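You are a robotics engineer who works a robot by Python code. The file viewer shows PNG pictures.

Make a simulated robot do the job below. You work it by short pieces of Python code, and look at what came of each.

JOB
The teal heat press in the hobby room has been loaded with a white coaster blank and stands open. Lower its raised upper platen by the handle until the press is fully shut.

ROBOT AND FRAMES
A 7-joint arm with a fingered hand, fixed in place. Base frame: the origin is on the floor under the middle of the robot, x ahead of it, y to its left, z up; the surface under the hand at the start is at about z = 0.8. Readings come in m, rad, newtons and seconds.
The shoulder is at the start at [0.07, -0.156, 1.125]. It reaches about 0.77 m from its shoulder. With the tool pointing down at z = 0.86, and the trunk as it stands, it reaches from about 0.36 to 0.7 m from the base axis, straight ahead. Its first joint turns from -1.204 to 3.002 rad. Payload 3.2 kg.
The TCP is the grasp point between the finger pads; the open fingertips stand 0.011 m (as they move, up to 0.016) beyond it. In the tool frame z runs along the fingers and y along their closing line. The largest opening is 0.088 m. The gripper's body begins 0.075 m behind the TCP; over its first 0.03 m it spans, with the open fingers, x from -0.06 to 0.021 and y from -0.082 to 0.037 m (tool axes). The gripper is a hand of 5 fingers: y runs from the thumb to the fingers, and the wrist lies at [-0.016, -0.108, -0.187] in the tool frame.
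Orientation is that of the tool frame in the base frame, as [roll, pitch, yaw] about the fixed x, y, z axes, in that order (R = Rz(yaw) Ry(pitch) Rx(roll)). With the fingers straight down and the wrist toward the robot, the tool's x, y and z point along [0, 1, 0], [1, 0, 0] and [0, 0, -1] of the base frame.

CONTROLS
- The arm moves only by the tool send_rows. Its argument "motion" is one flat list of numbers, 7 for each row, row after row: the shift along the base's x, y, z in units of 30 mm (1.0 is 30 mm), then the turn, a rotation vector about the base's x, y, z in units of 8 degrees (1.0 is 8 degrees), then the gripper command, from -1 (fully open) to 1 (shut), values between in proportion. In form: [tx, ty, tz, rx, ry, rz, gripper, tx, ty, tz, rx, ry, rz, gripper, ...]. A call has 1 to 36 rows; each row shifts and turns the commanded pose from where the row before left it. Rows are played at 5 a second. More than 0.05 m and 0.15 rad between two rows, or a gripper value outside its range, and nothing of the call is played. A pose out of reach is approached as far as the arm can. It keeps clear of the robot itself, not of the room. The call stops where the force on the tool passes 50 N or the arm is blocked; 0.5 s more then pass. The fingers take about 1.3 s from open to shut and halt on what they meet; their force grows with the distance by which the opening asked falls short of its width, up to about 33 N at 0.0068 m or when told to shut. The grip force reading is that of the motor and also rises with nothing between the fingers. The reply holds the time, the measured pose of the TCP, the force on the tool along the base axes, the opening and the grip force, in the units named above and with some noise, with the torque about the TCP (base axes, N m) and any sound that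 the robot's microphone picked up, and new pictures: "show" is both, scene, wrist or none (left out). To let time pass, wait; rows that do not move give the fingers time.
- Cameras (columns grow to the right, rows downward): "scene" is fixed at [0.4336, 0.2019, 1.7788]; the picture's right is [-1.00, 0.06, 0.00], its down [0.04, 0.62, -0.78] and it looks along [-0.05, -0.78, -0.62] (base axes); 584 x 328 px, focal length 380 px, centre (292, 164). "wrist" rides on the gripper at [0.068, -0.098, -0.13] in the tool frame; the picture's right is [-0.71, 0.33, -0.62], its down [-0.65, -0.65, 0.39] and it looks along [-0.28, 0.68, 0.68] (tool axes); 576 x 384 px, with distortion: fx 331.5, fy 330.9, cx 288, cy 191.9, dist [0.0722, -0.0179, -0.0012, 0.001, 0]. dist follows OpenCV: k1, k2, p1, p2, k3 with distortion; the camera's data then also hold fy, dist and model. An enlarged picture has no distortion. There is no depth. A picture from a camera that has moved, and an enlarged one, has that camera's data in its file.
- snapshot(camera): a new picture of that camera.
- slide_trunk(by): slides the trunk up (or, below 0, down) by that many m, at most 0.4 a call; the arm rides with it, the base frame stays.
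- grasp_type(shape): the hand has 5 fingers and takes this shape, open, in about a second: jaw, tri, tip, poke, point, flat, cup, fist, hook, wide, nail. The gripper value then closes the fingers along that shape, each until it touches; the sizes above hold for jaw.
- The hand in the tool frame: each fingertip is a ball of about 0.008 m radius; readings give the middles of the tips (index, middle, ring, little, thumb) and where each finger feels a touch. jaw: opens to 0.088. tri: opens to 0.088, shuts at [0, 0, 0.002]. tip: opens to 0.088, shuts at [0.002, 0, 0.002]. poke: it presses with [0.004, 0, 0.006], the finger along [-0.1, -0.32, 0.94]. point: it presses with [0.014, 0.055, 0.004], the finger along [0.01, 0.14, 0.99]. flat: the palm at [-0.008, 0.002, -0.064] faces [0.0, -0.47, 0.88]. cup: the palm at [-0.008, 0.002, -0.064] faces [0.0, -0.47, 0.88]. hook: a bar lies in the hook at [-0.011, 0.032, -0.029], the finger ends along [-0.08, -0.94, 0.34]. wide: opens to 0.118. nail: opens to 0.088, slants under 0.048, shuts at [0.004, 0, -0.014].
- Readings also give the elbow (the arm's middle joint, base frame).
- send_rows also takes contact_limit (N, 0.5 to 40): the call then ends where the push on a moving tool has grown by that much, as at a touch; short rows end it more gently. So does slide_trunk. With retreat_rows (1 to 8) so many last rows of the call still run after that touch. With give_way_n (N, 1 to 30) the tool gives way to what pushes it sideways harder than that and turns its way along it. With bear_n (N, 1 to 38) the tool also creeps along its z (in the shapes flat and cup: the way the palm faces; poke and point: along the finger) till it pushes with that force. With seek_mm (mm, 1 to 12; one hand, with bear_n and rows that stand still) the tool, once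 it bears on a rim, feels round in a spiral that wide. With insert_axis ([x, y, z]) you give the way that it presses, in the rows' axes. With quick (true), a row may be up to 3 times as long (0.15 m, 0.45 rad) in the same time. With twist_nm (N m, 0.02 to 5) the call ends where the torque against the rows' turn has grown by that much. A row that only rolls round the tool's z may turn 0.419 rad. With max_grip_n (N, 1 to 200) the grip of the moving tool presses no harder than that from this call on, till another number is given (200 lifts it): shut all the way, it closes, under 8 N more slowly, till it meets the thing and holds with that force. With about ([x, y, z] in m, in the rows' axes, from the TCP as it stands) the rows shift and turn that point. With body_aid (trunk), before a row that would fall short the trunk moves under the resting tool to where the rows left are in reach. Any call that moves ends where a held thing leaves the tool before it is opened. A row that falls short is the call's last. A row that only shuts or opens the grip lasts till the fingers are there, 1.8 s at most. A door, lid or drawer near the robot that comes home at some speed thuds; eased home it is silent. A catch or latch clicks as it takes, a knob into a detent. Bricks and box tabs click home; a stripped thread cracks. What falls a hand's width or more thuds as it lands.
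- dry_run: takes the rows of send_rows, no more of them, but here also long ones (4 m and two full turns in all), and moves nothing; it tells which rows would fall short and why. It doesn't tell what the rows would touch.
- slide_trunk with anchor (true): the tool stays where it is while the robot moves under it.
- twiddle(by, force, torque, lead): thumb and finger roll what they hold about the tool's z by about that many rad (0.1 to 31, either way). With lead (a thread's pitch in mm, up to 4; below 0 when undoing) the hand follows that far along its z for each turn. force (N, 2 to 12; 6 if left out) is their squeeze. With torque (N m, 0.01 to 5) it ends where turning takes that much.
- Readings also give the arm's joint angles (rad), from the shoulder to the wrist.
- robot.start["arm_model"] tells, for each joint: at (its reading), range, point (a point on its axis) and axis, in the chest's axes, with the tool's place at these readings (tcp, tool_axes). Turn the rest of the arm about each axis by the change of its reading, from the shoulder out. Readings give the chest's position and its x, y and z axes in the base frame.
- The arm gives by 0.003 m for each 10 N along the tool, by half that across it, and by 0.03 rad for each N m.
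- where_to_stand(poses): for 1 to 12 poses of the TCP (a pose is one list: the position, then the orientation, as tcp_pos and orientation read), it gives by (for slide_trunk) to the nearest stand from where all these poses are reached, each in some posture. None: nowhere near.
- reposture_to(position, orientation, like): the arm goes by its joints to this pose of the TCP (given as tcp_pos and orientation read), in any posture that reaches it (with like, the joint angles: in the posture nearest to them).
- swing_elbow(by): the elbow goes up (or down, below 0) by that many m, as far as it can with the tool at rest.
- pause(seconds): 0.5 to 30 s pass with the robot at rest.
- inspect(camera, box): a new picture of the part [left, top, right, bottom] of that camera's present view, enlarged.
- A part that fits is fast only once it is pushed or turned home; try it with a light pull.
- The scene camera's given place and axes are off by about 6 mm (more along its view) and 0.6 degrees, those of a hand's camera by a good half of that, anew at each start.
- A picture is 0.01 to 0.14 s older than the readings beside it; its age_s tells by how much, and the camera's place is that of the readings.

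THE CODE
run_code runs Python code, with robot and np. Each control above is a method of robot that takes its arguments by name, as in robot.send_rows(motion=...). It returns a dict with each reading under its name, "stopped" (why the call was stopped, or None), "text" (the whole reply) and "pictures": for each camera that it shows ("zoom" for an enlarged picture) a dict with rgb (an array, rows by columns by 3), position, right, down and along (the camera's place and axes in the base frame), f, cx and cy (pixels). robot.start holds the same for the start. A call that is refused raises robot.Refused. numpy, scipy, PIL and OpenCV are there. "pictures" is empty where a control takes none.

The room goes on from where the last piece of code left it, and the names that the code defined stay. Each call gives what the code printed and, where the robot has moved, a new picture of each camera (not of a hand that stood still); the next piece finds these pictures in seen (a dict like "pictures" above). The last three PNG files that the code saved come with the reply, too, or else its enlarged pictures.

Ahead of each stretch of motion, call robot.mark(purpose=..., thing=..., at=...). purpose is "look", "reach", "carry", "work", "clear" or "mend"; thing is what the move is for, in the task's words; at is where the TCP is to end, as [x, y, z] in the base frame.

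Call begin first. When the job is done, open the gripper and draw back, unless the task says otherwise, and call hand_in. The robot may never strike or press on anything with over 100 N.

Request:
begin()

```text
The code runs in /workdir/runs/start0.
clock: 0.0
tcp_pos: [0.2547, -0.3564, 1.375]
orientation: [-3.141, -0.001, 1.571]
wrist_force: [0.2, 0.3, 0.6]
torque: [0.0, 0.0, 0.02]
finger_gap: 0.0881
gripper_force: 0.1
shape: jaw
fingertips: [[0.0086, 0.0505, -0.0012], [-0.0101, 0.0515, 0.0037], [-0.0276, 0.0509, -0.001], [-0.0463, 0.0465, -0.0202], [0.0003, -0.0526, 0.0022]]
joint angles: [2.913, -0.178, -1.658, 1.141, -2.157, 2.011, 2.012]
elbow: [0.1237, -0.1417, 1.3668]
trunk travel left (down, up): [-0.75, 0.09]
chest position: [0.0003, -0.0022, 1.1239]
chest axes: [[1.0, -0.0002, 0.0001], [0.0002, 1.0, 0.0013], [-0.0001, -0.0013, 1.0]]
at 0 s; pictures: scene, wrist
```

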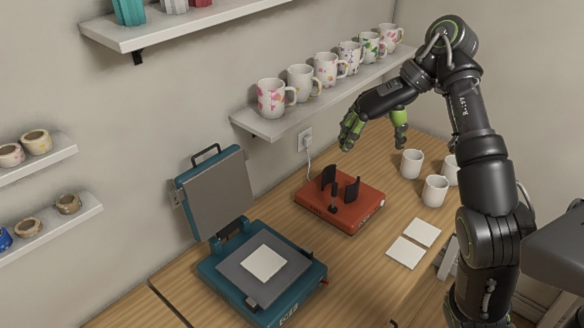

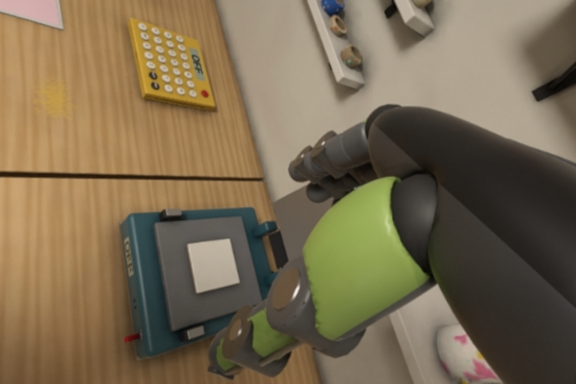

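```python
import numpy as np, json
from PIL import Image
print(robot.start.keys())
print(robot.start['arm_model'])
for k,v in robot.start['pictures'].items():
    print(k,{a:b for a,b in v.items() if a!='rgb'})
z1=robot.inspect(camera='scene',box=[150,130,350,328])
z2=robot.inspect(camera='scene',box=[160,130,270,240])
z3=robot.inspect(camera='wrist',box=[100,170,340,384])
for i,z in enumerate([z1,z2,z3]):
    p=z['pictures']['zoom']; print({a:b for a,b in p.items() if a!='rgb'},p['rgb'].shape)
    Image.fromarray(p['rgb']).save(f'z{i}.png')
```

```text
dict_keys(['stopped', 'text', 'clock', 'tcp_pos', 'orientation', 'wrist_force', 'torque', 'finger_gap', 'gripper_force', 'shape', 'fingertips', 'joint angles', 'elbow', 'trunk travel left (down, up)', 'chest position', 'chest axes', 'pictures', 'arm_model'])
{'at': [2.91348, -0.1775, -1.65754, 1.14214, -2.15635, 2.0101, 2.01184], 'range': [[-1.15192, 2.96706], [-0.40143, 2.56563], [-2.56563, 2.56563], [0.03491, 2.51327], [-2.86234, 2.86234], [-2.00713, 2.00713], [-3.00197, 3.00197]], 'point': [[0.0701, -0.0886, 0.0004], [0.0701, -0.1542, 0.0004], [0.0867, -0.141, 0.0719], [0.1242, -0.1376, 0.244], [0.1355, -0.2007, 0.3218], [0.1462, -0.3689, 0.4397], [0.1793, -0.369, 0.3958]], 'axis': [[0.0, -1.0, 0.0013], [0.9741, -0.0003, -0.2263], [0.2227, 0.1778, 0.9585], [0.9739, -0.0855, -0.2104], [0.0521, -0.8177, 0.5733], [0.7225, 0.4272, 0.5436], [0.6018, -0.0014, -0.7987]], 'slides': [False, False, False, False, False, False, False], 'tcp': [0.254, -0.353, 0.2529], 'tool_axes': [[0.0006, 1.0, -0.0013], [1.0, -0.0006, 0.0], [0.0, -0.0013, -1.0]]}
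scene {'position': array([0.4336, 0.2019, 1.7788]), 'right': array([-0.9983,  0.0586,  0.    ]), 'down': array([ 0.0365,  0.6222, -0.782 ]), 'along': array([-0.0458, -0.7807, -0.6233]), 'f': 379.9, 'cx': 292.0, 'cy': 164.0, 'age_s': 0.066}
wrist {'position': array([ 0.1547, -0.29  ,  1.5079]), 'right': array([ 0.3286, -0.7095,  0.6234]), 'down': array([-0.6546, -0.6469, -0.3913]), 'along': array([ 0.6808, -0.2795, -0.677 ]), 'f': 331.5, 'cx': 288.0, 'cy': 191.9, 'fy': 330.9, 'dist': array([ 0.0722, -0.0179, -0.0012,  0.001 ,  0.    ]), 'model': 'radial', 'age_s': 0.028}
{'position': array([0.4336, 0.2019, 1.7788]), 'right': array([-0.9983,  0.0586,  0.    ]), 'down': array([ 0.0365,  0.6222, -0.782 ]), 'along': array([-0.0458, -0.7807, -0.6233]), 'f': 629.3, 'cx': 361.6, 'cy': 56.3, 'age_s': 0.066} (328, 584, 3)
{'position': array([0.4336, 0.2019, 1.7788]), 'right': array([-0.9983,  0.0586,  0.    ]), 'down': array([ 0.0365,  0.6222, -0.782 ]), 'along': array([-0.0458, -0.7807, -0.6233]), 'f': 1132.7, 'cx': 521.6, 'cy': 101.4, 'age_s': 0.066} (328, 584, 3)
{'position': array([ 0.1547, -0.29  ,  1.5079]), 'right': array([ 0.3286, -0.7095,  0.6234]), 'down': array([-0.6546, -0.6469, -0.3913]), 'along': array([ 0.6808, -0.2795, -0.677 ]), 'f': 605.0, 'cx': 408.9, 'cy': 39.9, 'age_s': 0.028} (384, 576, 3)
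at 0 s; pictures: z0.png, z1.png, z2.png
```

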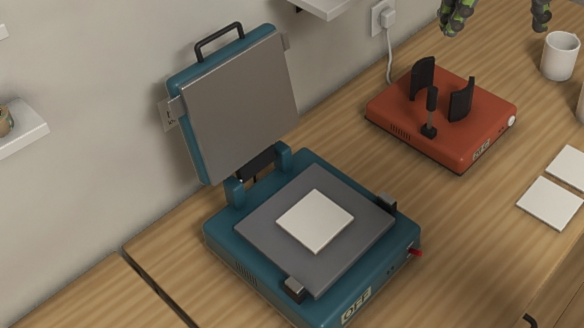

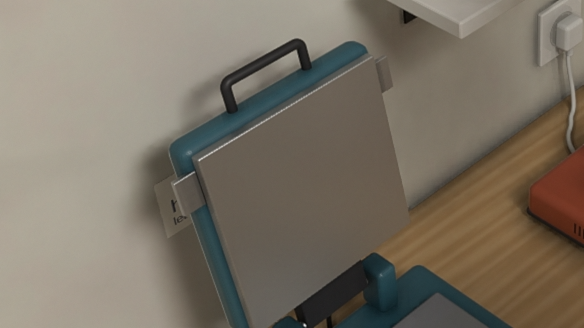

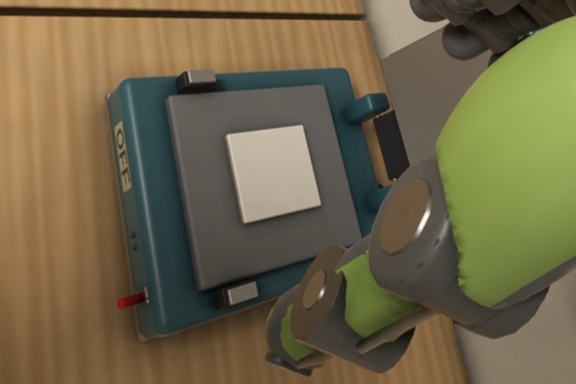

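```python
def zoom(cam,box,name,up=2):
    z=robot.inspect(camera=cam,box=box)
    p=z['pictures']['zoom']
    im=Image.fromarray(p['rgb'])
    im=im.resize((im.width*up,im.height*up),Image.LANCZOS)
    im.save(name)
    print(name,{a:(np.round(b,4).tolist() if not isinstance(b,str) else b) for a,b in p.items() if a!='rgb'})
    return p
A=zoom('scene',[160,135,267,195],'a.png')
B=zoom('scene',[185,205,345,295],'b.png')
C=zoom('scene',[190,250,330,328],'c.png')
```

```text
a.png {'position': [0.4336, 0.2019, 1.7788], 'right': [-0.9983, 0.0586, 0.0], 'down': [0.0365, 0.6222, -0.782], 'along': [-0.0458, -0.7807, -0.6233], 'f': 2073.2, 'cx': 720.4, 'cy': 158.5, 'age_s': 0.066}
b.png {'position': [0.4336, 0.2019, 1.7788], 'right': [-0.9983, 0.0586, 0.0], 'down': [0.0365, 0.6222, -0.782], 'along': [-0.0458, -0.7807, -0.6233], 'f': 1384.4, 'cx': 390.4, 'cy': -149.4, 'age_s': 0.066}
c.png {'position': [0.4336, 0.2019, 1.7788], 'right': [-0.9983, 0.0586, 0.0], 'down': [0.0365, 0.6222, -0.782], 'along': [-0.0458, -0.7807, -0.6233], 'f': 1584.5, 'cx': 425.5, 'cy': -356.1, 'age_s': 0.066}
at 0 s; pictures: a.png, b.png, c.png
```

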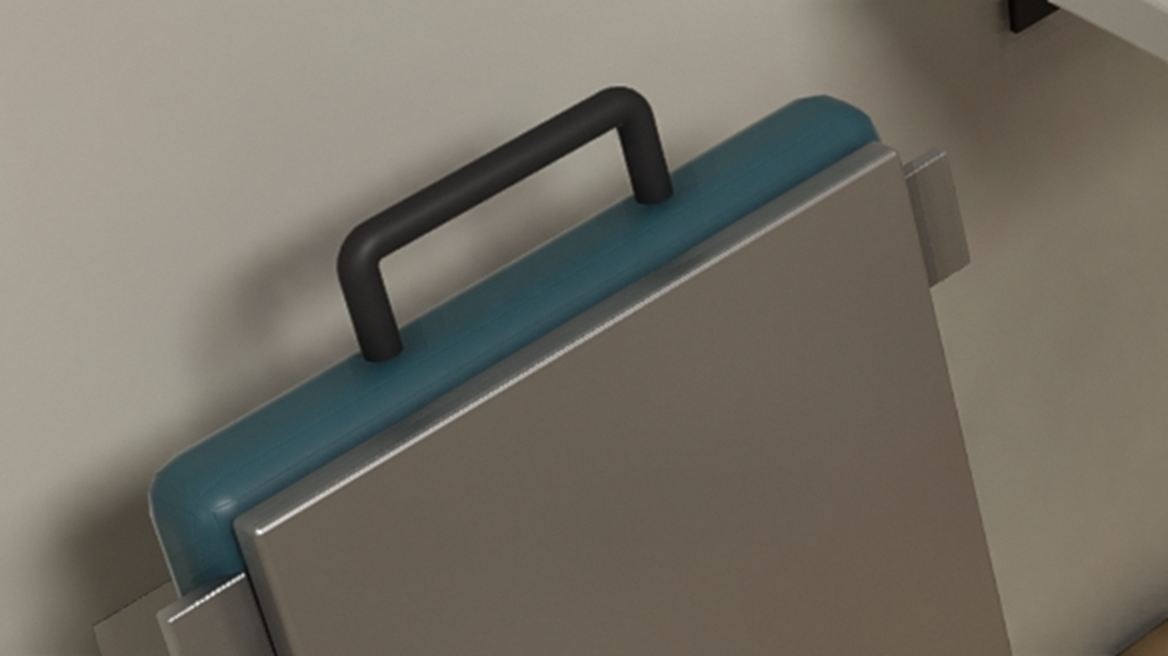

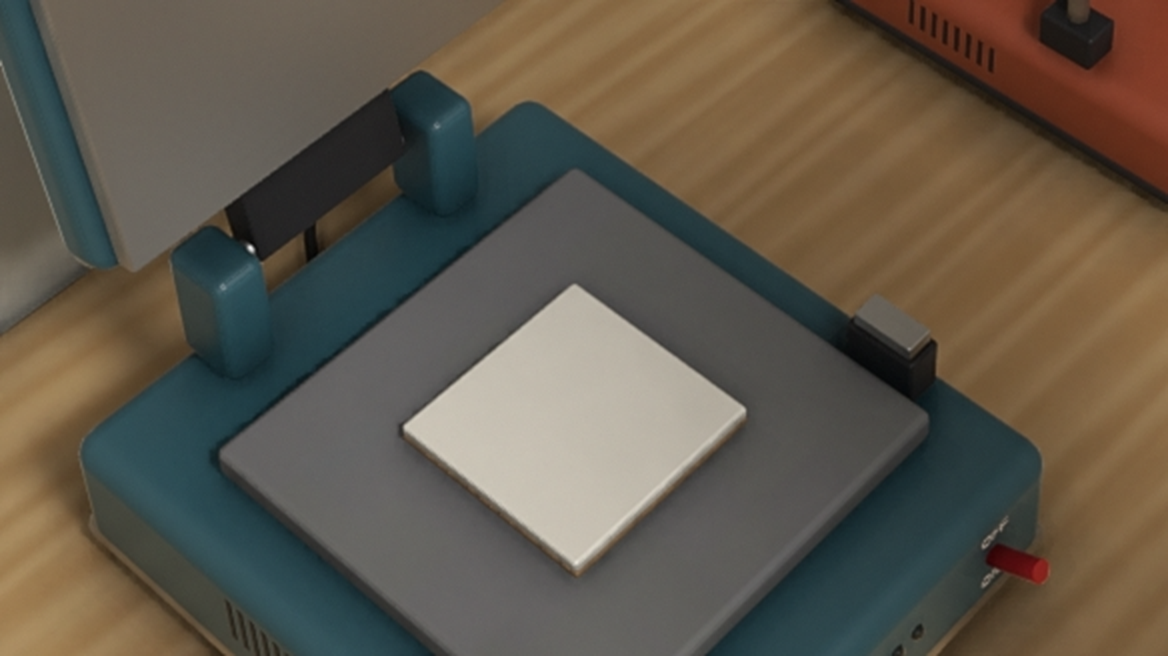

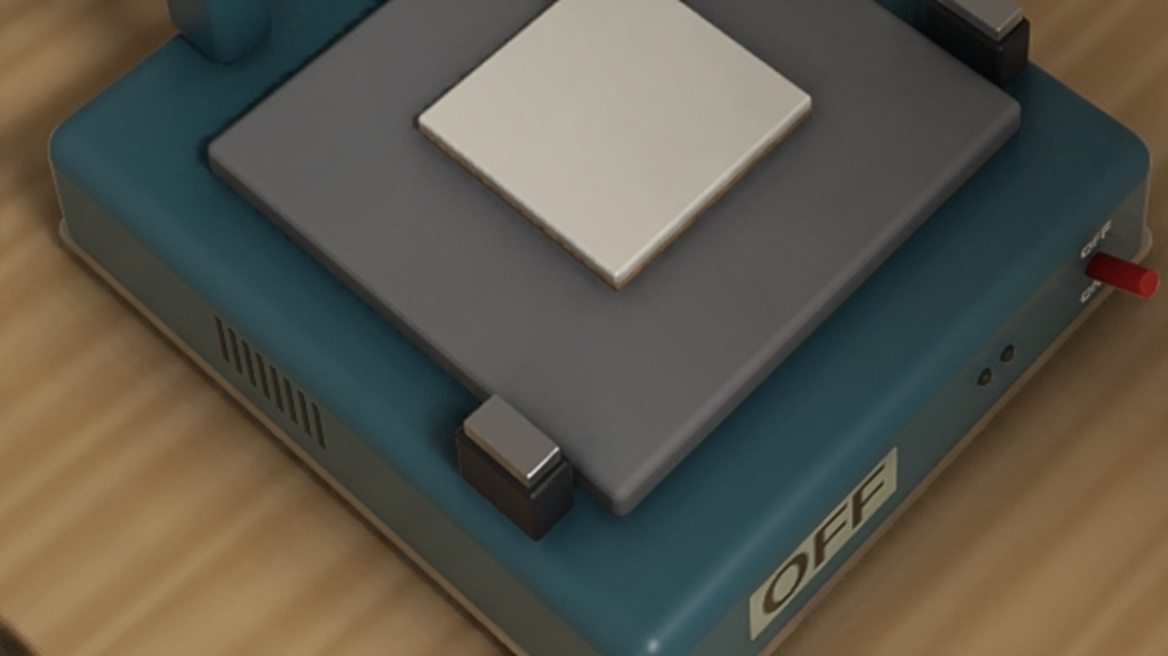

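```python
D=zoom('wrist',[110,195,320,335],'d.png')
E=zoom('wrist',[110,260,290,380],'e.png')
F=zoom('scene',[150,170,230,225],'f.png')
```

```text
d.png {'position': [0.1547, -0.29, 1.5079], 'right': [0.3286, -0.7095, 0.6234], 'down': [-0.6546, -0.6469, -0.3913], 'along': [0.6808, -0.2795, -0.677], 'f': 918.5, 'cx': 486.1, 'cy': -8.7, 'age_s': 0.028}
e.png {'position': [0.1547, -0.29, 1.5079], 'right': [0.3286, -0.7095, 0.6234], 'down': [-0.6546, -0.6469, -0.3913], 'along': [0.6808, -0.2795, -0.677], 'f': 1079.1, 'cx': 569.0, 'cy': -218.3, 'age_s': 0.028}
f.png {'position': [0.4336, 0.2019, 1.7788], 'right': [-0.9983, 0.0586, 0.0], 'down': [0.0365, 0.6222, -0.782], 'along': [-0.0458, -0.7807, -0.6233], 'f': 2265.3, 'cx': 900.3, 'cy': -35.8, 'age_s': 0.066}
at 0 s; pictures: d.png, e.png, f.png
```

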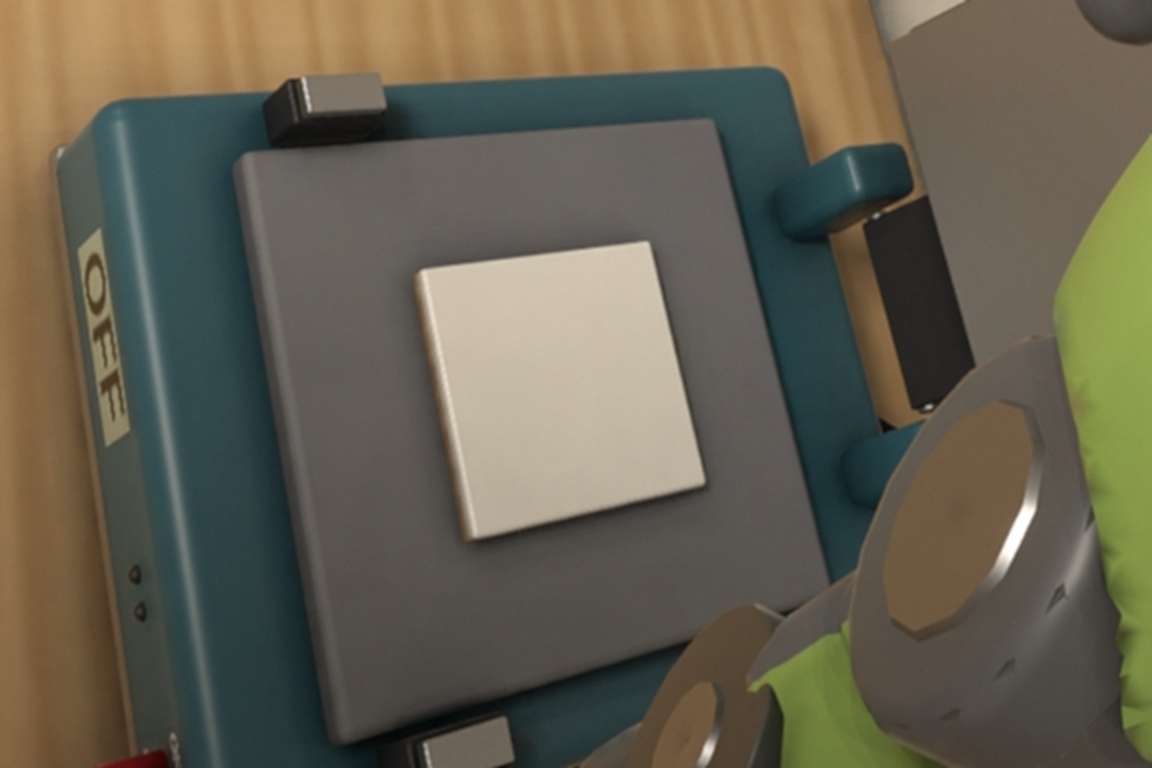

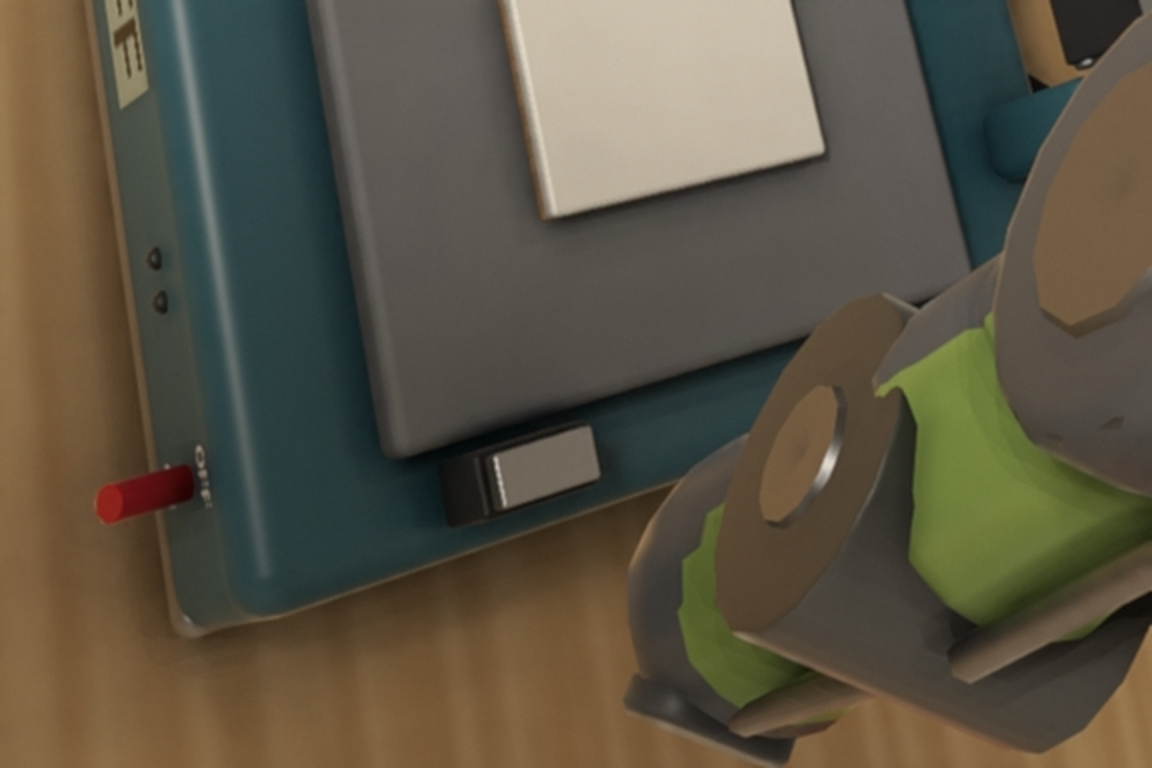

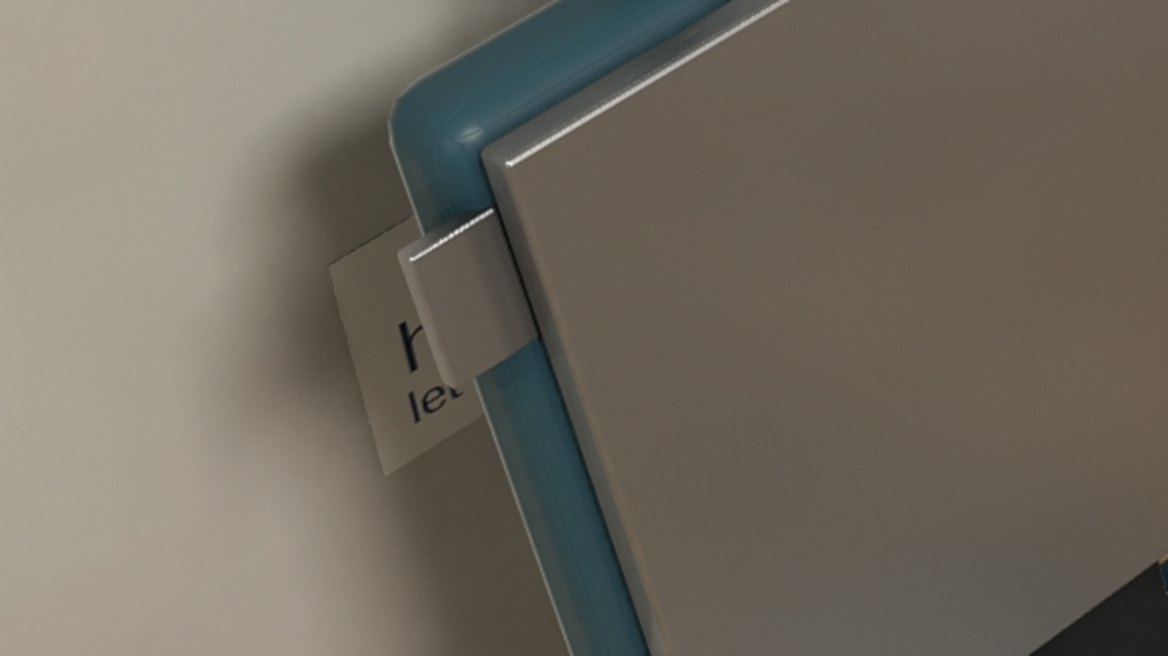

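```python
def ray(p,uv,up=2):
    u=(uv[0]+0.5)/up-0.5; v=(uv[1]+0.5)/up-0.5
    u=uv[0]/up; v=uv[1]/up
    d=np.array(p['along'])+np.array(p['right'])*(u-p['cx'])/p['f']+np.array(p['down'])*(v-p['cy'])/p['f']
    return np.array(p['position']),d/np.linalg.norm(d)
def tri(*rays):
    M=np.zeros((3,3));b=np.zeros(3)
    for o,d in rays:
        P=np.eye(3)-np.outer(d,d);M+=P;b+=P@o
    x=np.linalg.solve(M,b)
    return x,[np.linalg.norm(np.cross(x-o,d)) for o,d in rays]
def proj(p,X,up=2):
    d=np.array(X)-p['position']
    return np.array([(d@p['right']/(d@p['along'])*p['f']+p['cx'])*up,(d@p['down']/(d@p['along'])*p['f']+p['cy'])*up])
pts={
'cFL':(ray(B,(577,567)),ray(D,(421,271))),
'cBL':(ray(B,(404,429)),ray(D,(650,241))),
'cBR':(ray(B,(575,284)),ray(D,(705,484))),
'cFR':(ray(B,(746,410)),ray(D,(473,538))),
'pFL':(ray(C,(622,498)),ray(D,(246,157))),
'pBL':(ray(B,(222,455)),ray(D,(712,120))),
'pFR':(ray(B,(927,420)),ray(D,(343,738))),
'pinL':(ray(B,(250,249)),ray(D,(877,214))),
'sw':(ray(C,(1148,284)),ray(E,(108,504))),
'led1':(ray(C,(985,377)),ray(D,(135,574))),
'led2':(ray(C,(1007,353)),ray(D,(140,611))),
'magL_FL':(ray(C,(528,478)),ray(D,(305,77))),
'magL_BR':(ray(C,(497,395)),ray(D,(386,108))),
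'magR_FL':(ray(B,(911,352)),ray(E,(495,456))),
'magR_BR':(ray(B,(876,295)),ray(E,(600,477))),
'upBL':(ray(B,(133,270)),ray(D,(893,42))),
'armL':(ray(B,(260,260)),ray(D,(865,225))),
}
P={}
for k,r in pts.items():
    P[k],e=tri(*r);print(k,np.round(P[k],4),np.round(e,4))
for a,b in [('cFL','cFR'),('cBL','cBR'),('cFL','cBL'),('cFR','cBR'),('pFL','pFR'),('pFL','pBL')]:
    d=P[b]-P[a];print(a,b,np.round(d,4),np.linalg.norm(d),np.degrees(np.arctan2(d[1],d[0])))
```

```text
cFL [ 0.4737 -0.4018  0.8918] [0.0002 0.0002]
cBL [ 0.5413 -0.4684  0.8926] [0.0019 0.0019]
cBR [ 0.4752 -0.5387  0.8886] [0.0015 0.0015]
cFR [ 0.4078 -0.4715  0.8876] [0. 0.]
pFL [ 0.4726 -0.3294  0.8835] [0.0002 0.0002]
pBL [ 0.6121 -0.4668  0.8843] [0.0021 0.0021]
pFR [ 0.3357 -0.473   0.873 ] [0.0005 0.0005]
pinL [ 0.6037 -0.5397  0.9192] [0.0022 0.0022]
sw [ 0.2947 -0.4204  0.8436] [0.0018 0.0018]
led1 [ 0.3531 -0.3921  0.8383] [0.0013 0.0013]
led2 [ 0.3447 -0.4009  0.8377] [0.0015 0.0015]
magL_FL [ 0.5001 -0.326   0.9034] [0. 0.]
magL_BR [ 0.5104 -0.355   0.9031] [0.0003 0.0003]
magR_FL [ 0.3415 -0.4909  0.894 ] [0.0003 0.0003]
magR_BR [ 0.3529 -0.5219  0.8921] [0.0005 0.0005]
upBL [ 0.6372 -0.4904  0.9688] [0.003 0.003]
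armL [ 0.6007 -0.54    0.9119] [0.0023 0.0023]
cFL cFR [-0.0659 -0.0697 -0.0042] 0.09601939722382904 -133.42966153798247
cBL cBR [-0.0661 -0.0702 -0.004 ] 0.09654238300366785 -133.27643357962745
cFL cBL [ 0.0676 -0.0666  0.0008] 0.09495205996555185 -44.56339960710101
cFR cBR [ 0.0675 -0.0672  0.001 ] 0.0952238678470304 -44.88002607817373
pFL pFR [-0.1369 -0.1436 -0.0105] 0.1986601766430837 -133.63148884394096
pFL pBL [ 0.1395 -0.1374  0.0008] 0.19583777878034223 -44.565303677981184
at 0 s; pictures: none, as the robot has not moved
```

```python
G=zoom('scene',[190,190,288,245],'g.png')
H=zoom('scene',[200,50,420,175],'h.png')
I=zoom('wrist',[250,150,576,384],'i.png')
```

```text
g.png {'position': [0.4336, 0.2019, 1.7788], 'right': [-0.9983, 0.0586, 0.0], 'down': [0.0365, 0.6222, -0.782], 'along': [-0.0458, -0.7807, -0.6233], 'f': 2263.6, 'cx': 607.8, 'cy': -154.8, 'age_s': 0.066}
h.png {'position': [0.4336, 0.2019, 1.7788], 'right': [-0.9983, 0.0586, 0.0], 'down': [0.0365, 0.6222, -0.782], 'along': [-0.0458, -0.7807, -0.6233], 'f': 996.7, 'cx': 244.8, 'cy': 299.1, 'age_s': 0.066}
i.png {'position': [0.1547, -0.29, 1.5079], 'right': [0.3286, -0.7095, 0.6234], 'down': [-0.6546, -0.6469, -0.3913], 'along': [0.6808, -0.2795, -0.677], 'f': 552.0, 'cx': 100.4, 'cy': 69.7, 'age_s': 0.028}
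at 0 s; pictures: g.png, h.png, i.png
```

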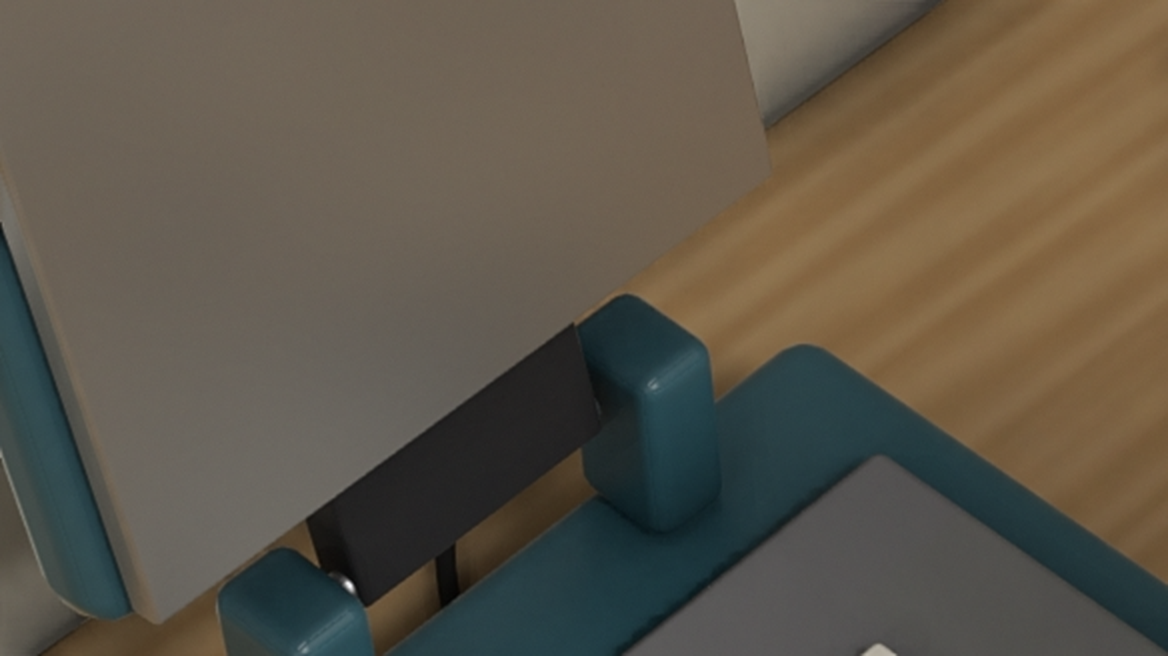

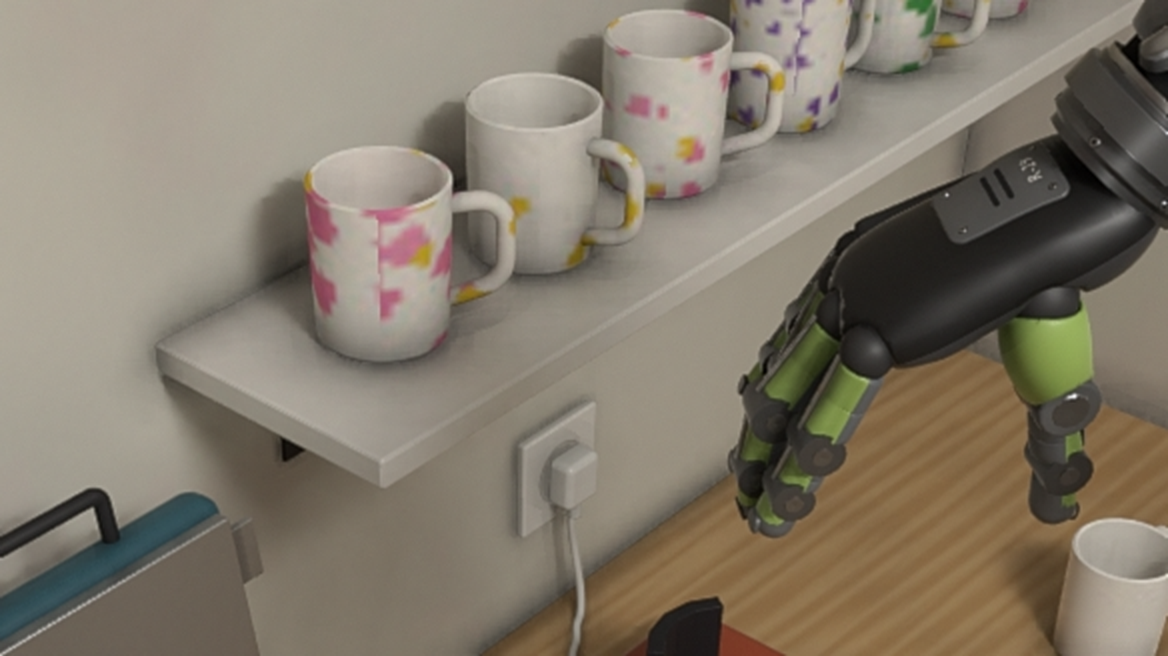

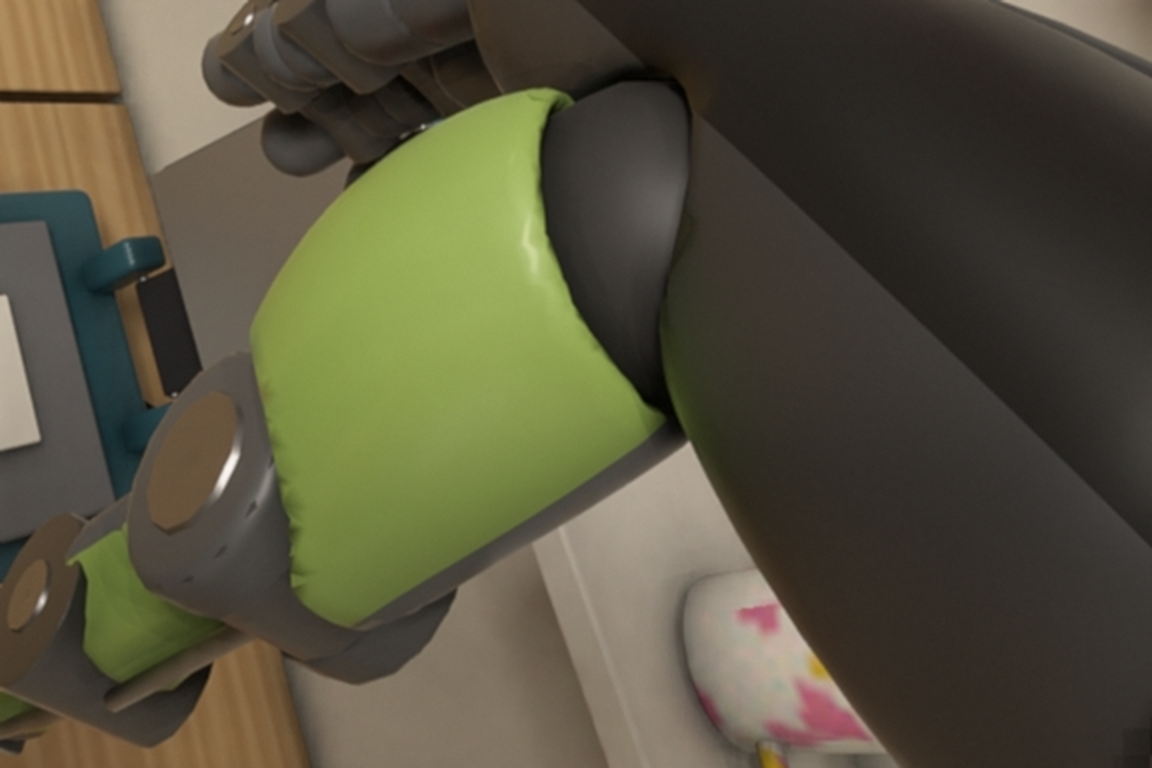

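```python
from scipy.optimize import least_squares
from scipy.spatial.transform import Rotation as Rot
names=['x','y','z','yaw','a','b','cu','cv','ca','ch','hu','hz','pv','th','ua','ub','uz','Hr','Hn','Hw','Hb','mu1','mu2','mv1','mv2','mz']
x0=dict(x=.474,y=-.47,z=.88,yaw=np.radians(-44.5),a=.098,b=.098,cu=0,cv=0,ca=.0475,ch=.008,hu=.14,hz=.035,pv=.04,th=np.radians(100),ua=.1,ub=.1,uz=.008,Hr=.28,Hn=0,Hw=.045,Hb=.245,mu1=-.085,mu2=-.055,mv1=.105,mv2=.12,mz=.02)
def frame(q):
    U=np.array([np.cos(q['yaw']),np.sin(q['yaw']),0]);V=np.array([-U[1],U[0],0]);return np.array([q['x'],q['y'],q['z']]),U,V,np.array([0,0,1.])
def W(q,u,v,z):
    O,U,V,Z=frame(q);return O+u*U+v*V+z*Z
def L(q,r,v,n,th=None):
    th=q['th'] if th is None else th
    # r: along lid from the hinge, n: lid's up normal
    return W(q,q['hu']-r*np.cos(th)+n*np.sin(th),v,q['hz']+r*np.sin(th)+n*np.cos(th))
def up(q,su,sv): return L(q,q['hu']-su*q['ua'],sv*q['ub'],q['uz']-q['hz'])
def co(q,su,sv): return W(q,q['cu']+su*q['ca'],q['cv']+sv*q['ca'],q['ch'])
obs=[
(lambda q:co(q,-1,1),[(B,(577,567)),(C,(617,280)),(D,(421,271))]),
(lambda q:co(q,1,1),[(B,(404,429)),(C,(419,122)),(D,(650,241))]),
(lambda q:co(q,1,-1),[(B,(575,284)),(D,(705,484)),(E,(824,151))]),
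(lambda q:co(q,-1,-1),[(B,(746,410)),(C,(811,99)),(D,(473,538)),(E,(552,215))]),
(lambda q:W(q,-q['a'],q['b'],0),[(C,(622,498)),(D,(246,157))]),
(lambda q:W(q,q['a'],q['b'],0),[(B,(222,455)),(C,(211,149)),(D,(712,120))]),
(lambda q:W(q,-q['a'],-q['b'],0),[(B,(927,418)),(C,(1018,106)),(D,(345,738)),(E,(400,453))]),
(lambda q:W(q,q['a'],-q['b'],0),[(B,(576,170)),(G,(880,456))]),
(lambda q:W(q,q['hu'],q['pv'],q['hz']),[(B,(247,251)),(G,(340,588)),(D,(879,213))]),
(lambda q:W(q,q['hu'],-q['pv'],q['hz']),[(D,(929,408))]),
(lambda q:up(q,-1,1),[(A,(259,533)),(F,(510,165))]),
(lambda q:up(q,-1,-1),[(A,(895,152))]),
(lambda q:up(q,1,1),[(G,(160,622)),(D,(893,42))]),
(lambda q:up(q,1,-1),[(G,(772,172))]),
(lambda q:L(q,q['Hr'],q['Hw'],q['Hn']),[(A,(355,250))]),
(lambda q:L(q,q['Hr'],-q['Hw'],q['Hn']),[(A,(629,102))]),
(lambda q:L(q,q['Hb'],q['Hw'],q['Hn']),[(A,(382,349))]),
(lambda q:L(q,q['Hb'],-q['Hw'],q['Hn']),[(A,(654,193))]),
(lambda q:W(q,q['mu1'],q['mv2'],q['mz']),[(C,(528,478)),(D,(305,77))]),
(lambda q:W(q,q['mu2'],q['mv1'],q['mz']),[(C,(497,395)),(D,(386,108))]),
(lambda q:W(q,q['mu1'],-q['mv1'],q['mz']),[(B,(911,352)),(E,(495,456))]),
(lambda q:W(q,q['mu2'],-q['mv2'],q['mz']),[(B,(876,295)),(E,(600,477))]),
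]
def corr(p,e):
    R=Rot.from_rotvec(e[3:]).as_matrix()
    r=dict(p);r['position']=p['position']+e[:3]
    for k in('right','down','along'):r[k]=R@p[k]
    return r
def isscene(p): return abs(p['position'][2]-1.7788)<1e-3
def res(x):
    q=dict(zip(names,x));es=x[len(names):len(names)+6];ew=x[len(names)+6:len(names)+12]
    r=[]
    for f,o in obs:
        X=f(q)
        for p,uv in o:
            r+=list((proj(corr(p,es if isscene(p) else ew),X)-np.array(uv))/2.5)
    r+=list(es[:3]/.005)+list(es[3:]/np.radians(.45))+list(ew[:3]/.003)+list(ew[3:]/np.radians(.3))
    r+=[(q['uz']-q['ch'])/.002,(q['ua']-q['ub'])/.003]
    return np.array(r)
s=least_squares(res,np.r_[[x0[k] for k in names],np.zeros(12)])
q=dict(zip(names,s.x));cov=np.linalg.inv(s.jac.T@s.jac)
for i,k in enumerate(names):print(k,round(q[k],4),round(cov[i,i]**.5,4))
print(np.round(s.x[len(names):],4),np.degrees(q['th']),np.degrees(q['yaw']),s.cost)
print(np.round(s.fun,1))
print('handle',L(q,q['Hr'],0,q['Hn']),'closed',L(q,q['Hr'],0,q['Hn'],0),'hinge',W(q,q['hu'],0,q['hz']))
```

```text
x 0.4613 0.0043
y -0.4619 0.0054
z 0.9038 0.0085
yaw -0.7811 0.0044
a 0.0956 0.0011
b 0.0959 0.0011
cu 0.0002 0.0006
cv 0.0002 0.0003
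ca 0.0463 0.0006
ch 0.0097 0.001
hu 0.1419 0.0018
hz 0.0318 0.0013
pv 0.04 0.0007
th 1.7503 0.0076
ua 0.0958 0.0012
ub 0.0964 0.0011
uz 0.0105 0.0019
Hr 0.2736 0.0033
Hn 0.0038 0.0016
Hw 0.0407 0.0005
Hb 0.2474 0.003
mu1 -0.0788 0.0012
mu2 -0.0515 0.001
mv1 0.1038 0.0012
mv2 0.1168 0.0014
mz 0.0183 0.0012
[-0.0053 -0.0004  0.0059 -0.0043  0.005  -0.0034  0.0019  0.0002 -0.0021
  0.0017  0.0031 -0.0012] 100.28669562404968 -44.754288755388124 10.844856104778447
[-0.   0.2  0.3 -0.3  0.1 -0.4 -0.3 -0.3 -0.1 -0.8 -0.5  0.2 -0.3  0.5
 -0.  -0.4 -0.   0.2  0.3  0.3  0.4  0.3  0.3 -0.1  0.1  0.2 -0.2  0.1
 -0.2 -0.7 -0.2 -0.4 -0.   0.2 -0.   0.1  0.4 -0.5  0.6  0.3  0.1  0.2
  0.6 -0.6 -0.4  0.2 -0.4  0.7 -0.3  0.2  0.6  0.8  0.   1.1  0.9  0.3
 -0.  -0.  -0.3 -0.2  0.5  0.   0.1 -0.7 -1.1  0.7 -0.  -0.4 -0.3  1.1
 -0.2 -1.   0.8 -0.2 -0.3 -0.   0.4  0.3 -0.6 -0.2 -0.   0.   0.1 -0.2
 -1.  -0.4  0.2  0.1 -0.1 -0.2 -0.3 -0.1 -1.1 -0.1  1.2 -0.5  0.6 -0.4
  0.6  0.1 -0.7  0.3  0.6 -0.2  0.4 -0.2]
handle [ 0.59936088 -0.59884503  1.20423999] closed [ 0.36771093 -0.36917345  0.93943224] hinge [ 0.56203165 -0.5618346   0.93567013]
at 0 s; pictures: none, as the robot has not moved
```

```python
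es=s.x[len(names):len(names)+6];ew=s.x[len(names)+6:]
O,U,V,Z=frame(q)
def cc(p): return corr(p,es if isscene(p) else ew)
def loc(X): d=np.array(X)-O; return np.round([d@U,d@V,X[2]],4)
def onplane(r,n,c): o,d=r; return o+d*((c-o@n)/(d@n))
S0=robot.start['pictures']['scene'];W0=robot.start['pictures']['wrist']
J=zoom('scene',[120,235,260,328],'j.png')
K=zoom('wrist',[150,100,330,220],'k.png')
M=zoom('scene',[325,90,425,160],'m.png')
R0=Rot.from_euler('xyz',robot.start['orientation']).as_matrix()
for t in robot.start['fingertips']:
    X=np.array(robot.start['tcp_pos'])+R0@np.array(t);print(proj(M,X),proj(cc(M),X))
```

```text
j.png {'position': [0.4336, 0.2019, 1.7788], 'right': [-0.9983, 0.0586, 0.0], 'down': [0.0365, 0.6222, -0.782], 'along': [-0.0458, -0.7807, -0.6233], 'f': 1339.7, 'cx': 651.7, 'cy': -250.4, 'age_s': 0.066}
k.png {'position': [0.1547, -0.29, 1.5079], 'right': [0.3286, -0.7095, 0.6234], 'down': [-0.6546, -0.6469, -0.3913], 'along': [0.6808, -0.2795, -0.677], 'f': 1065.4, 'cx': 440.0, 'cy': 293.7, 'age_s': 0.028}
m.png {'position': [0.4336, 0.2019, 1.7788], 'right': [-0.9983, 0.0586, 0.0], 'down': [0.0365, 0.6222, -0.782], 'along': [-0.0458, -0.7807, -0.6233], 'f': 1779.9, 'cx': -96.9, 'cy': 346.7, 'age_s': 0.066}
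[304.22907257 528.09536158] [254.75845465 572.25097864]
[281.16207111 493.03060904] [232.59364869 536.66382777]
[271.84010111 423.42255548] [223.82537038 467.0239215 ]
[286.26579023 291.43529565] [238.41026314 335.71971078]
[816.23084424 499.06225784] [763.83952786 543.80377356]
at 0 s; pictures: j.png, k.png, m.png
```

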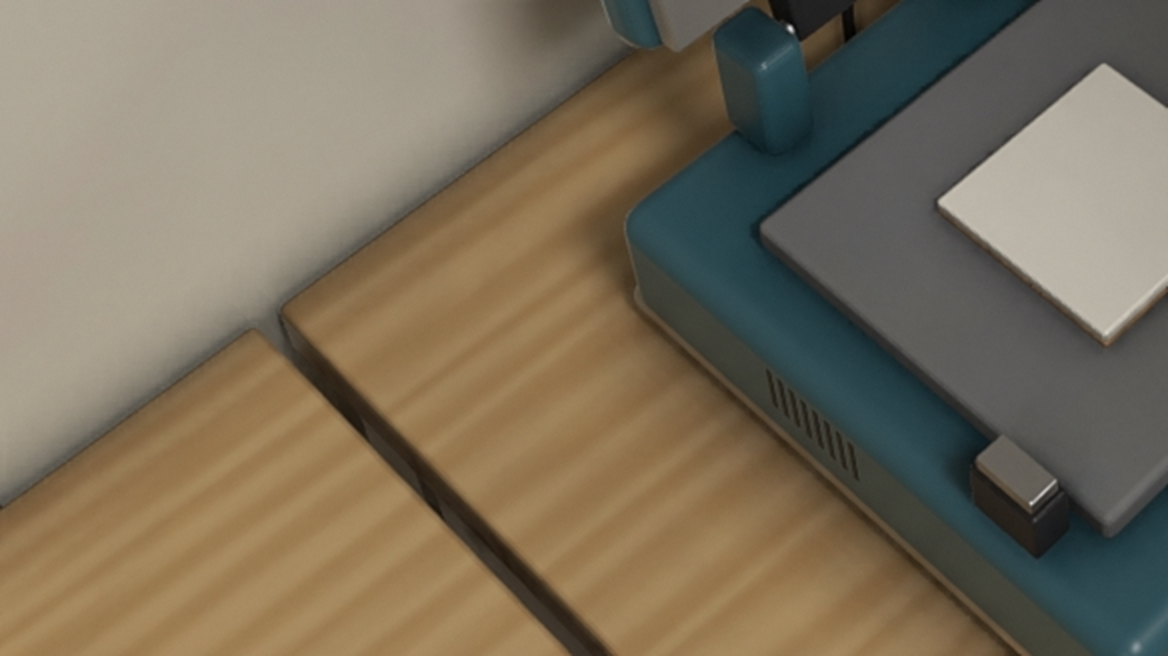

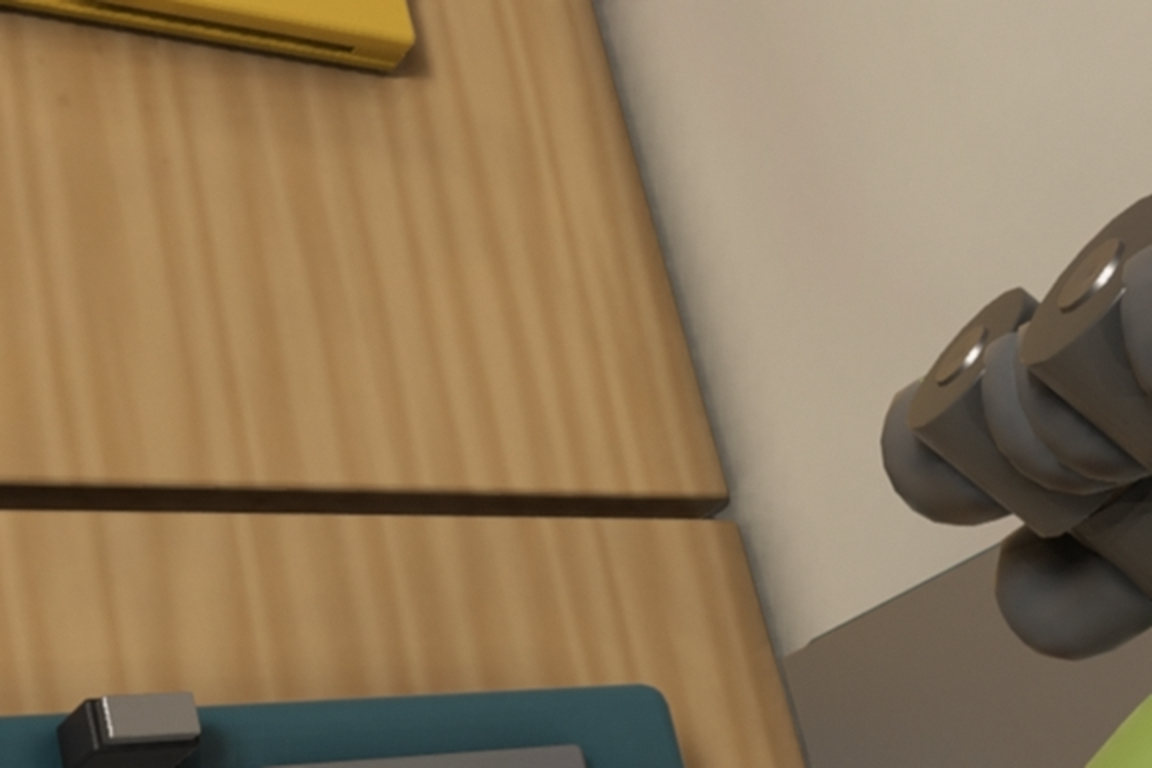

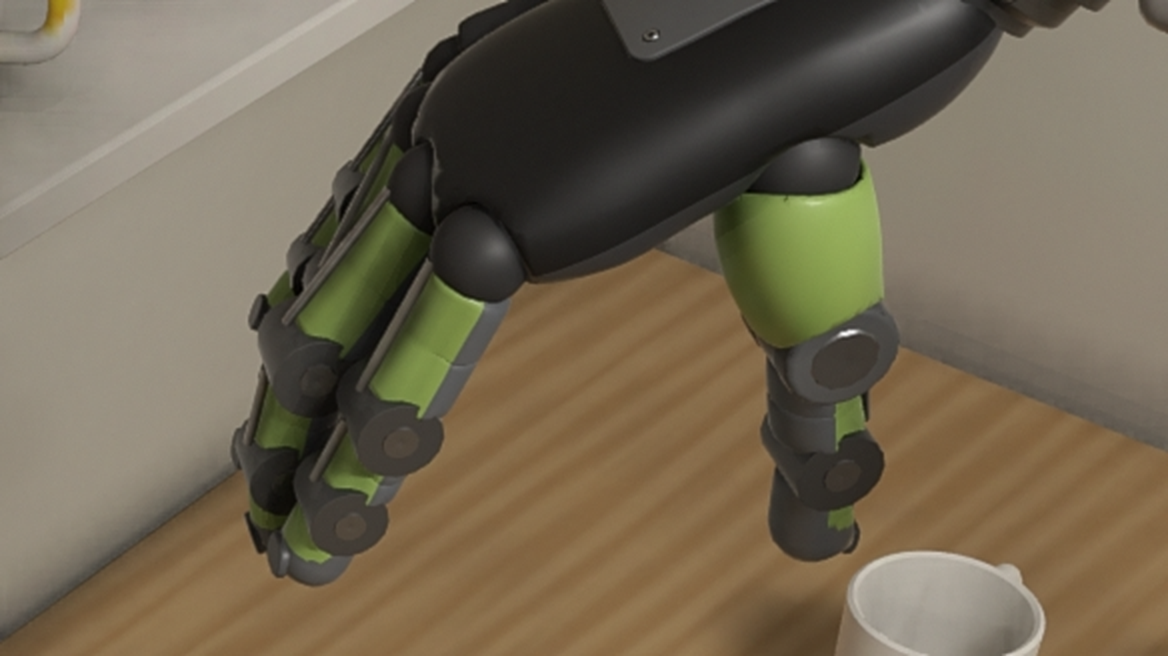

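```python
T0=np.array(robot.start['tcp_pos']);ft=[T0+R0@np.array(t) for t in robot.start['fingertips']]
names+=['tx','ty','tz','t2x','t2y']
x0.update(tx=.8,ty=-.45,tz=.8,t2x=.81,t2y=-.44)
obs+=[(lambda q:np.array([q['tx'],q['ty'],q['tz']]),[(J,(281,309)),(K,(735,521))]),
(lambda q:np.array([q['t2x'],q['t2y'],q['tz']]),[(J,(254,329)),(K,(727,496))])]
extra=[(ft[0],M,(314,548),8),(ft[4],M,(811,520),8),(ft[1],K,(1075,583),20),(ft[0],K,(955,450),20)]
def res(x):
    q=dict(zip(names,x));es=x[len(names):len(names)+6];ew=x[len(names)+6:len(names)+12]
    r=[]
    for f,o in obs:
        X=f(q)
        for p,uv in o:
            r+=list((proj(corr(p,es if isscene(p) else ew),X)-np.array(uv))/2.5)
    for X,p,uv,sg in extra:
        r+=list((proj(corr(p,es if isscene(p) else ew),X)-np.array(uv))/sg)
    r+=list(es[:3]/.005)+list(es[3:]/np.radians(.45))+list(ew[:3]/.003)+list(ew[3:]/np.radians(.3))
    r+=[(q['uz']-q['ch'])/.002,(q['ua']-q['ub'])/.003,(q['tz']-.8)/.03]
    return np.array(r)
def fit():
    global s,q,es,ew,O,U,V,Z
    s=least_squares(res,np.r_[[x0[k] for k in names],np.zeros(12)])
    q=dict(zip(names,s.x));cov=np.linalg.inv(s.jac.T@s.jac)
    print({k:(round(float(q[k]),4),round(float(cov[i,i]**.5),4)) for i,k in enumerate(names)})
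    es=s.x[len(names):len(names)+6];ew=s.x[len(names)+6:];O,U,V,Z=frame(q)
    print(np.round(es,4),np.round(ew,4),np.degrees(q['th']),np.degrees(q['yaw']),s.cost)
    print(np.round(s.fun[-40:],1))
    print('handle',L(q,q['Hr'],0,q['Hn']),'closed',L(q,q['Hr'],0,q['Hn'],0),'hinge',W(q,q['hu'],0,q['hz']))
fit()
print('table corner',loc([q['tx'],q['ty'],q['tz']]),'handle',loc(L(q,q['Hr'],0,q['Hn'])))
uw=loc([q['tx'],q['ty'],q['tz']])[0]+0.01
sh=onplane(ray(cc(H),(157,345)),U,O@U+uw);print('shelf back-left top',loc(sh))
print('shelf front-left top',loc(onplane(ray(cc(H),(381,463)),Z,sh[2])))
print('shelf front edge by wrist',loc(onplane(ray(cc(I),(560,530)),Z,sh[2])),loc(onplane(ray(cc(I),(645,765)),Z,sh[2])))
for uv in [(122,43),(80,22)]: print('upper shelf',uv,loc(onplane(ray(cc(S0),uv,1),U,O@U+uw-(0.15 if uv[0]>100 else 0))))
print('shoulder',loc([.07,-.156,1.125]),'tcp',loc(T0))
```

```text
{'x': (0.4727, 0.0026), 'y': (-0.4705, 0.0035), 'z': (0.8849, 0.0058), 'yaw': (-0.7794, 0.0042), 'a': (0.0978, 0.0009), 'b': (0.098, 0.0009), 'cu': (0.0002, 0.0007), 'cv': (0.0002, 0.0004), 'ca': (0.0473, 0.0004), 'ch': (0.01, 0.0011), 'hu': (0.1448, 0.0016), 'hz': (0.0327, 0.0013), 'pv': (0.0409, 0.0006), 'th': (1.7498, 0.0074), 'ua': (0.0977, 0.001), 'ub': (0.0984, 0.0009), 'uz': (0.0109, 0.0019), 'Hr': (0.2791, 0.0028), 'Hn': (0.0039, 0.0016), 'Hw': (0.0415, 0.0005), 'Hb': (0.2524, 0.0025), 'mu1': (-0.0806, 0.001), 'mu2': (-0.0527, 0.0009), 'mv1': (0.1061, 0.001), 'mv2': (0.1194, 0.0011), 'mz': (0.0188, 0.0012), 'tx': (0.8276, 0.006), 'ty': (-0.5015, 0.0051), 'tz': (0.8022, 0.0079), 't2x': (0.8365, 0.0061), 't2y': (-0.492, 0.005)}
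[ 0.0038  0.0048  0.0047 -0.0047  0.0046 -0.0015] [ 0.0052 -0.0049 -0.0072  0.0018  0.0019  0.0004] 100.25854339225948 -44.65349711182089 19.234932126070618
[-0.  -0.7 -0.5  0.4 -0.1  0.2 -0.4 -0.2 -0.4 -0.   0.1  0.   0.1  0.1
  0.1  0.2 -0.1 -1.3  0.4 -0.2  0.5 -0.1  0.7  0.6  0.2  0.8  1.   0.9
 -0.6  0.6 -0.2  1.7 -1.6 -2.4  0.3  0.4  0.1  0.4 -0.2  0.1]
handle [ 0.61371169 -0.60983652  1.19158574] closed [ 0.37710415 -0.37607363  0.92149648] hinge [ 0.57564881 -0.57223125  0.9176336 ]
table corner [0.2743 0.2274 0.8022] handle [0.1983 0.     1.1916]
shelf back-left top [ 0.2843 -0.1566  1.1937]
shelf front-left top [ 0.1072 -0.1553  1.1937]
shelf front edge by wrist [ 0.1101 -0.1622  1.1937] [ 0.1108 -0.2609  1.1937]
upper shelf (122, 43) [0.1343 0.1691 1.5435]
upper shelf (80, 22) [0.2843 0.1697 1.5466]
shoulder [-0.5075 -0.0593  1.125 ] tcp [-0.2352 -0.072   1.375 ]
at 0 s; pictures: none, as the robot has not moved
```

```python
am=robot.start['arm_model']
def Rtool(pitch,yaw_off=0):
    p=np.radians(pitch)
    z=np.sin(p)*U-np.cos(p)*Z; y=np.cos(p)*U+np.sin(p)*Z; x=np.cross(y,z)
    return Rot.from_rotvec(Z*np.radians(yaw_off)).as_matrix()@np.c_[x,y,z]
def rows_between(p0,Ra,p1,Rb,g,n=1):
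    dp=(np.array(p1)-p0)/n/0.03; dr=Rot.from_matrix(Rb@Ra.T).as_rotvec()/n/np.radians(8)
    return [list(dp)+list(dr)+[g] for _ in range(n)]
def flat(r): return [float(x) for a in r for x in a]
def hp(th,v=0.008): return L(q,q['Hr'],v,q['Hn'],np.radians(th))
th0=np.degrees(q['th'])
for pa,pb in [(35,50),(45,45),(30,60)]:
    Rg=Rtool(pa);pre=hp(th0)-Rg[:,2]*0.08
    rows=rows_between(T0,R0,pre,Rg,0,4)+rows_between(pre,Rg,hp(th0),Rg,0,1)
    ths=np.linspace(th0,-1,11);ps=np.linspace(pa,pb,11)
    for i in range(10): rows+=rows_between(hp(ths[i]),Rtool(ps[i]),hp(ths[i+1]),Rtool(ps[i+1]),1)
    r=robot.dry_run(motion=flat(rows));print(pa,pb,r['text'],'\n')
    poses=[list(hp(t))+list(Rot.from_matrix(Rtool(p)).as_euler('xyz')) for t,p in zip(ths,ps)]
    print(robot.where_to_stand(poses=[[float(a) for a in p] for p in poses])['text'])
```

```text
35 50 would fall short: row 11, 12, 13, 14, 15 (row 11: the arm would meet the robot's body; short by 0.012 m and 0.0 rad; another posture of the arm reaches the last pose; with body_aid the robot looks for a place from which the rows are in reach)
fingertips at the last pose, as now bent (base frame): [[0.41, -0.385, 0.957], [0.4, -0.402, 0.956], [0.385, -0.412, 0.958], [0.36, -0.413, 0.967], [0.359, -0.347, 0.877]] 

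by: None
45 45 would fall short: row 12, 13, 14, 15 (row 12: joint 4 at its end (1 is at the shoulder); short by 0.038 m and 0.0 rad; the last pose is in reach with the trunk moved by 0.05 m; with body_aid the robot looks for a place from which the rows are in reach)
fingertips at the last pose, as now bent (base frame): [[0.413, -0.387, 0.955], [0.402, -0.404, 0.953], [0.387, -0.414, 0.955], [0.363, -0.416, 0.966], [0.357, -0.345, 0.88]] 

by: None
30 60 would fall short: row 10, 12, 13, 14, 15 (row 10: the arm would meet the robot's body; short by 0.047 m and 0.052 rad; another posture of the arm reaches the last pose; with body_aid the robot looks for a place from which the rows are in reach)
fingertips at the last pose, as now bent (base frame): [[0.405, -0.38, 0.962], [0.395, -0.397, 0.962], [0.379, -0.407, 0.963], [0.354, -0.406, 0.969], [0.364, -0.352, 0.872]] 

by: None
at 0 s; pictures: scene, wrist
```

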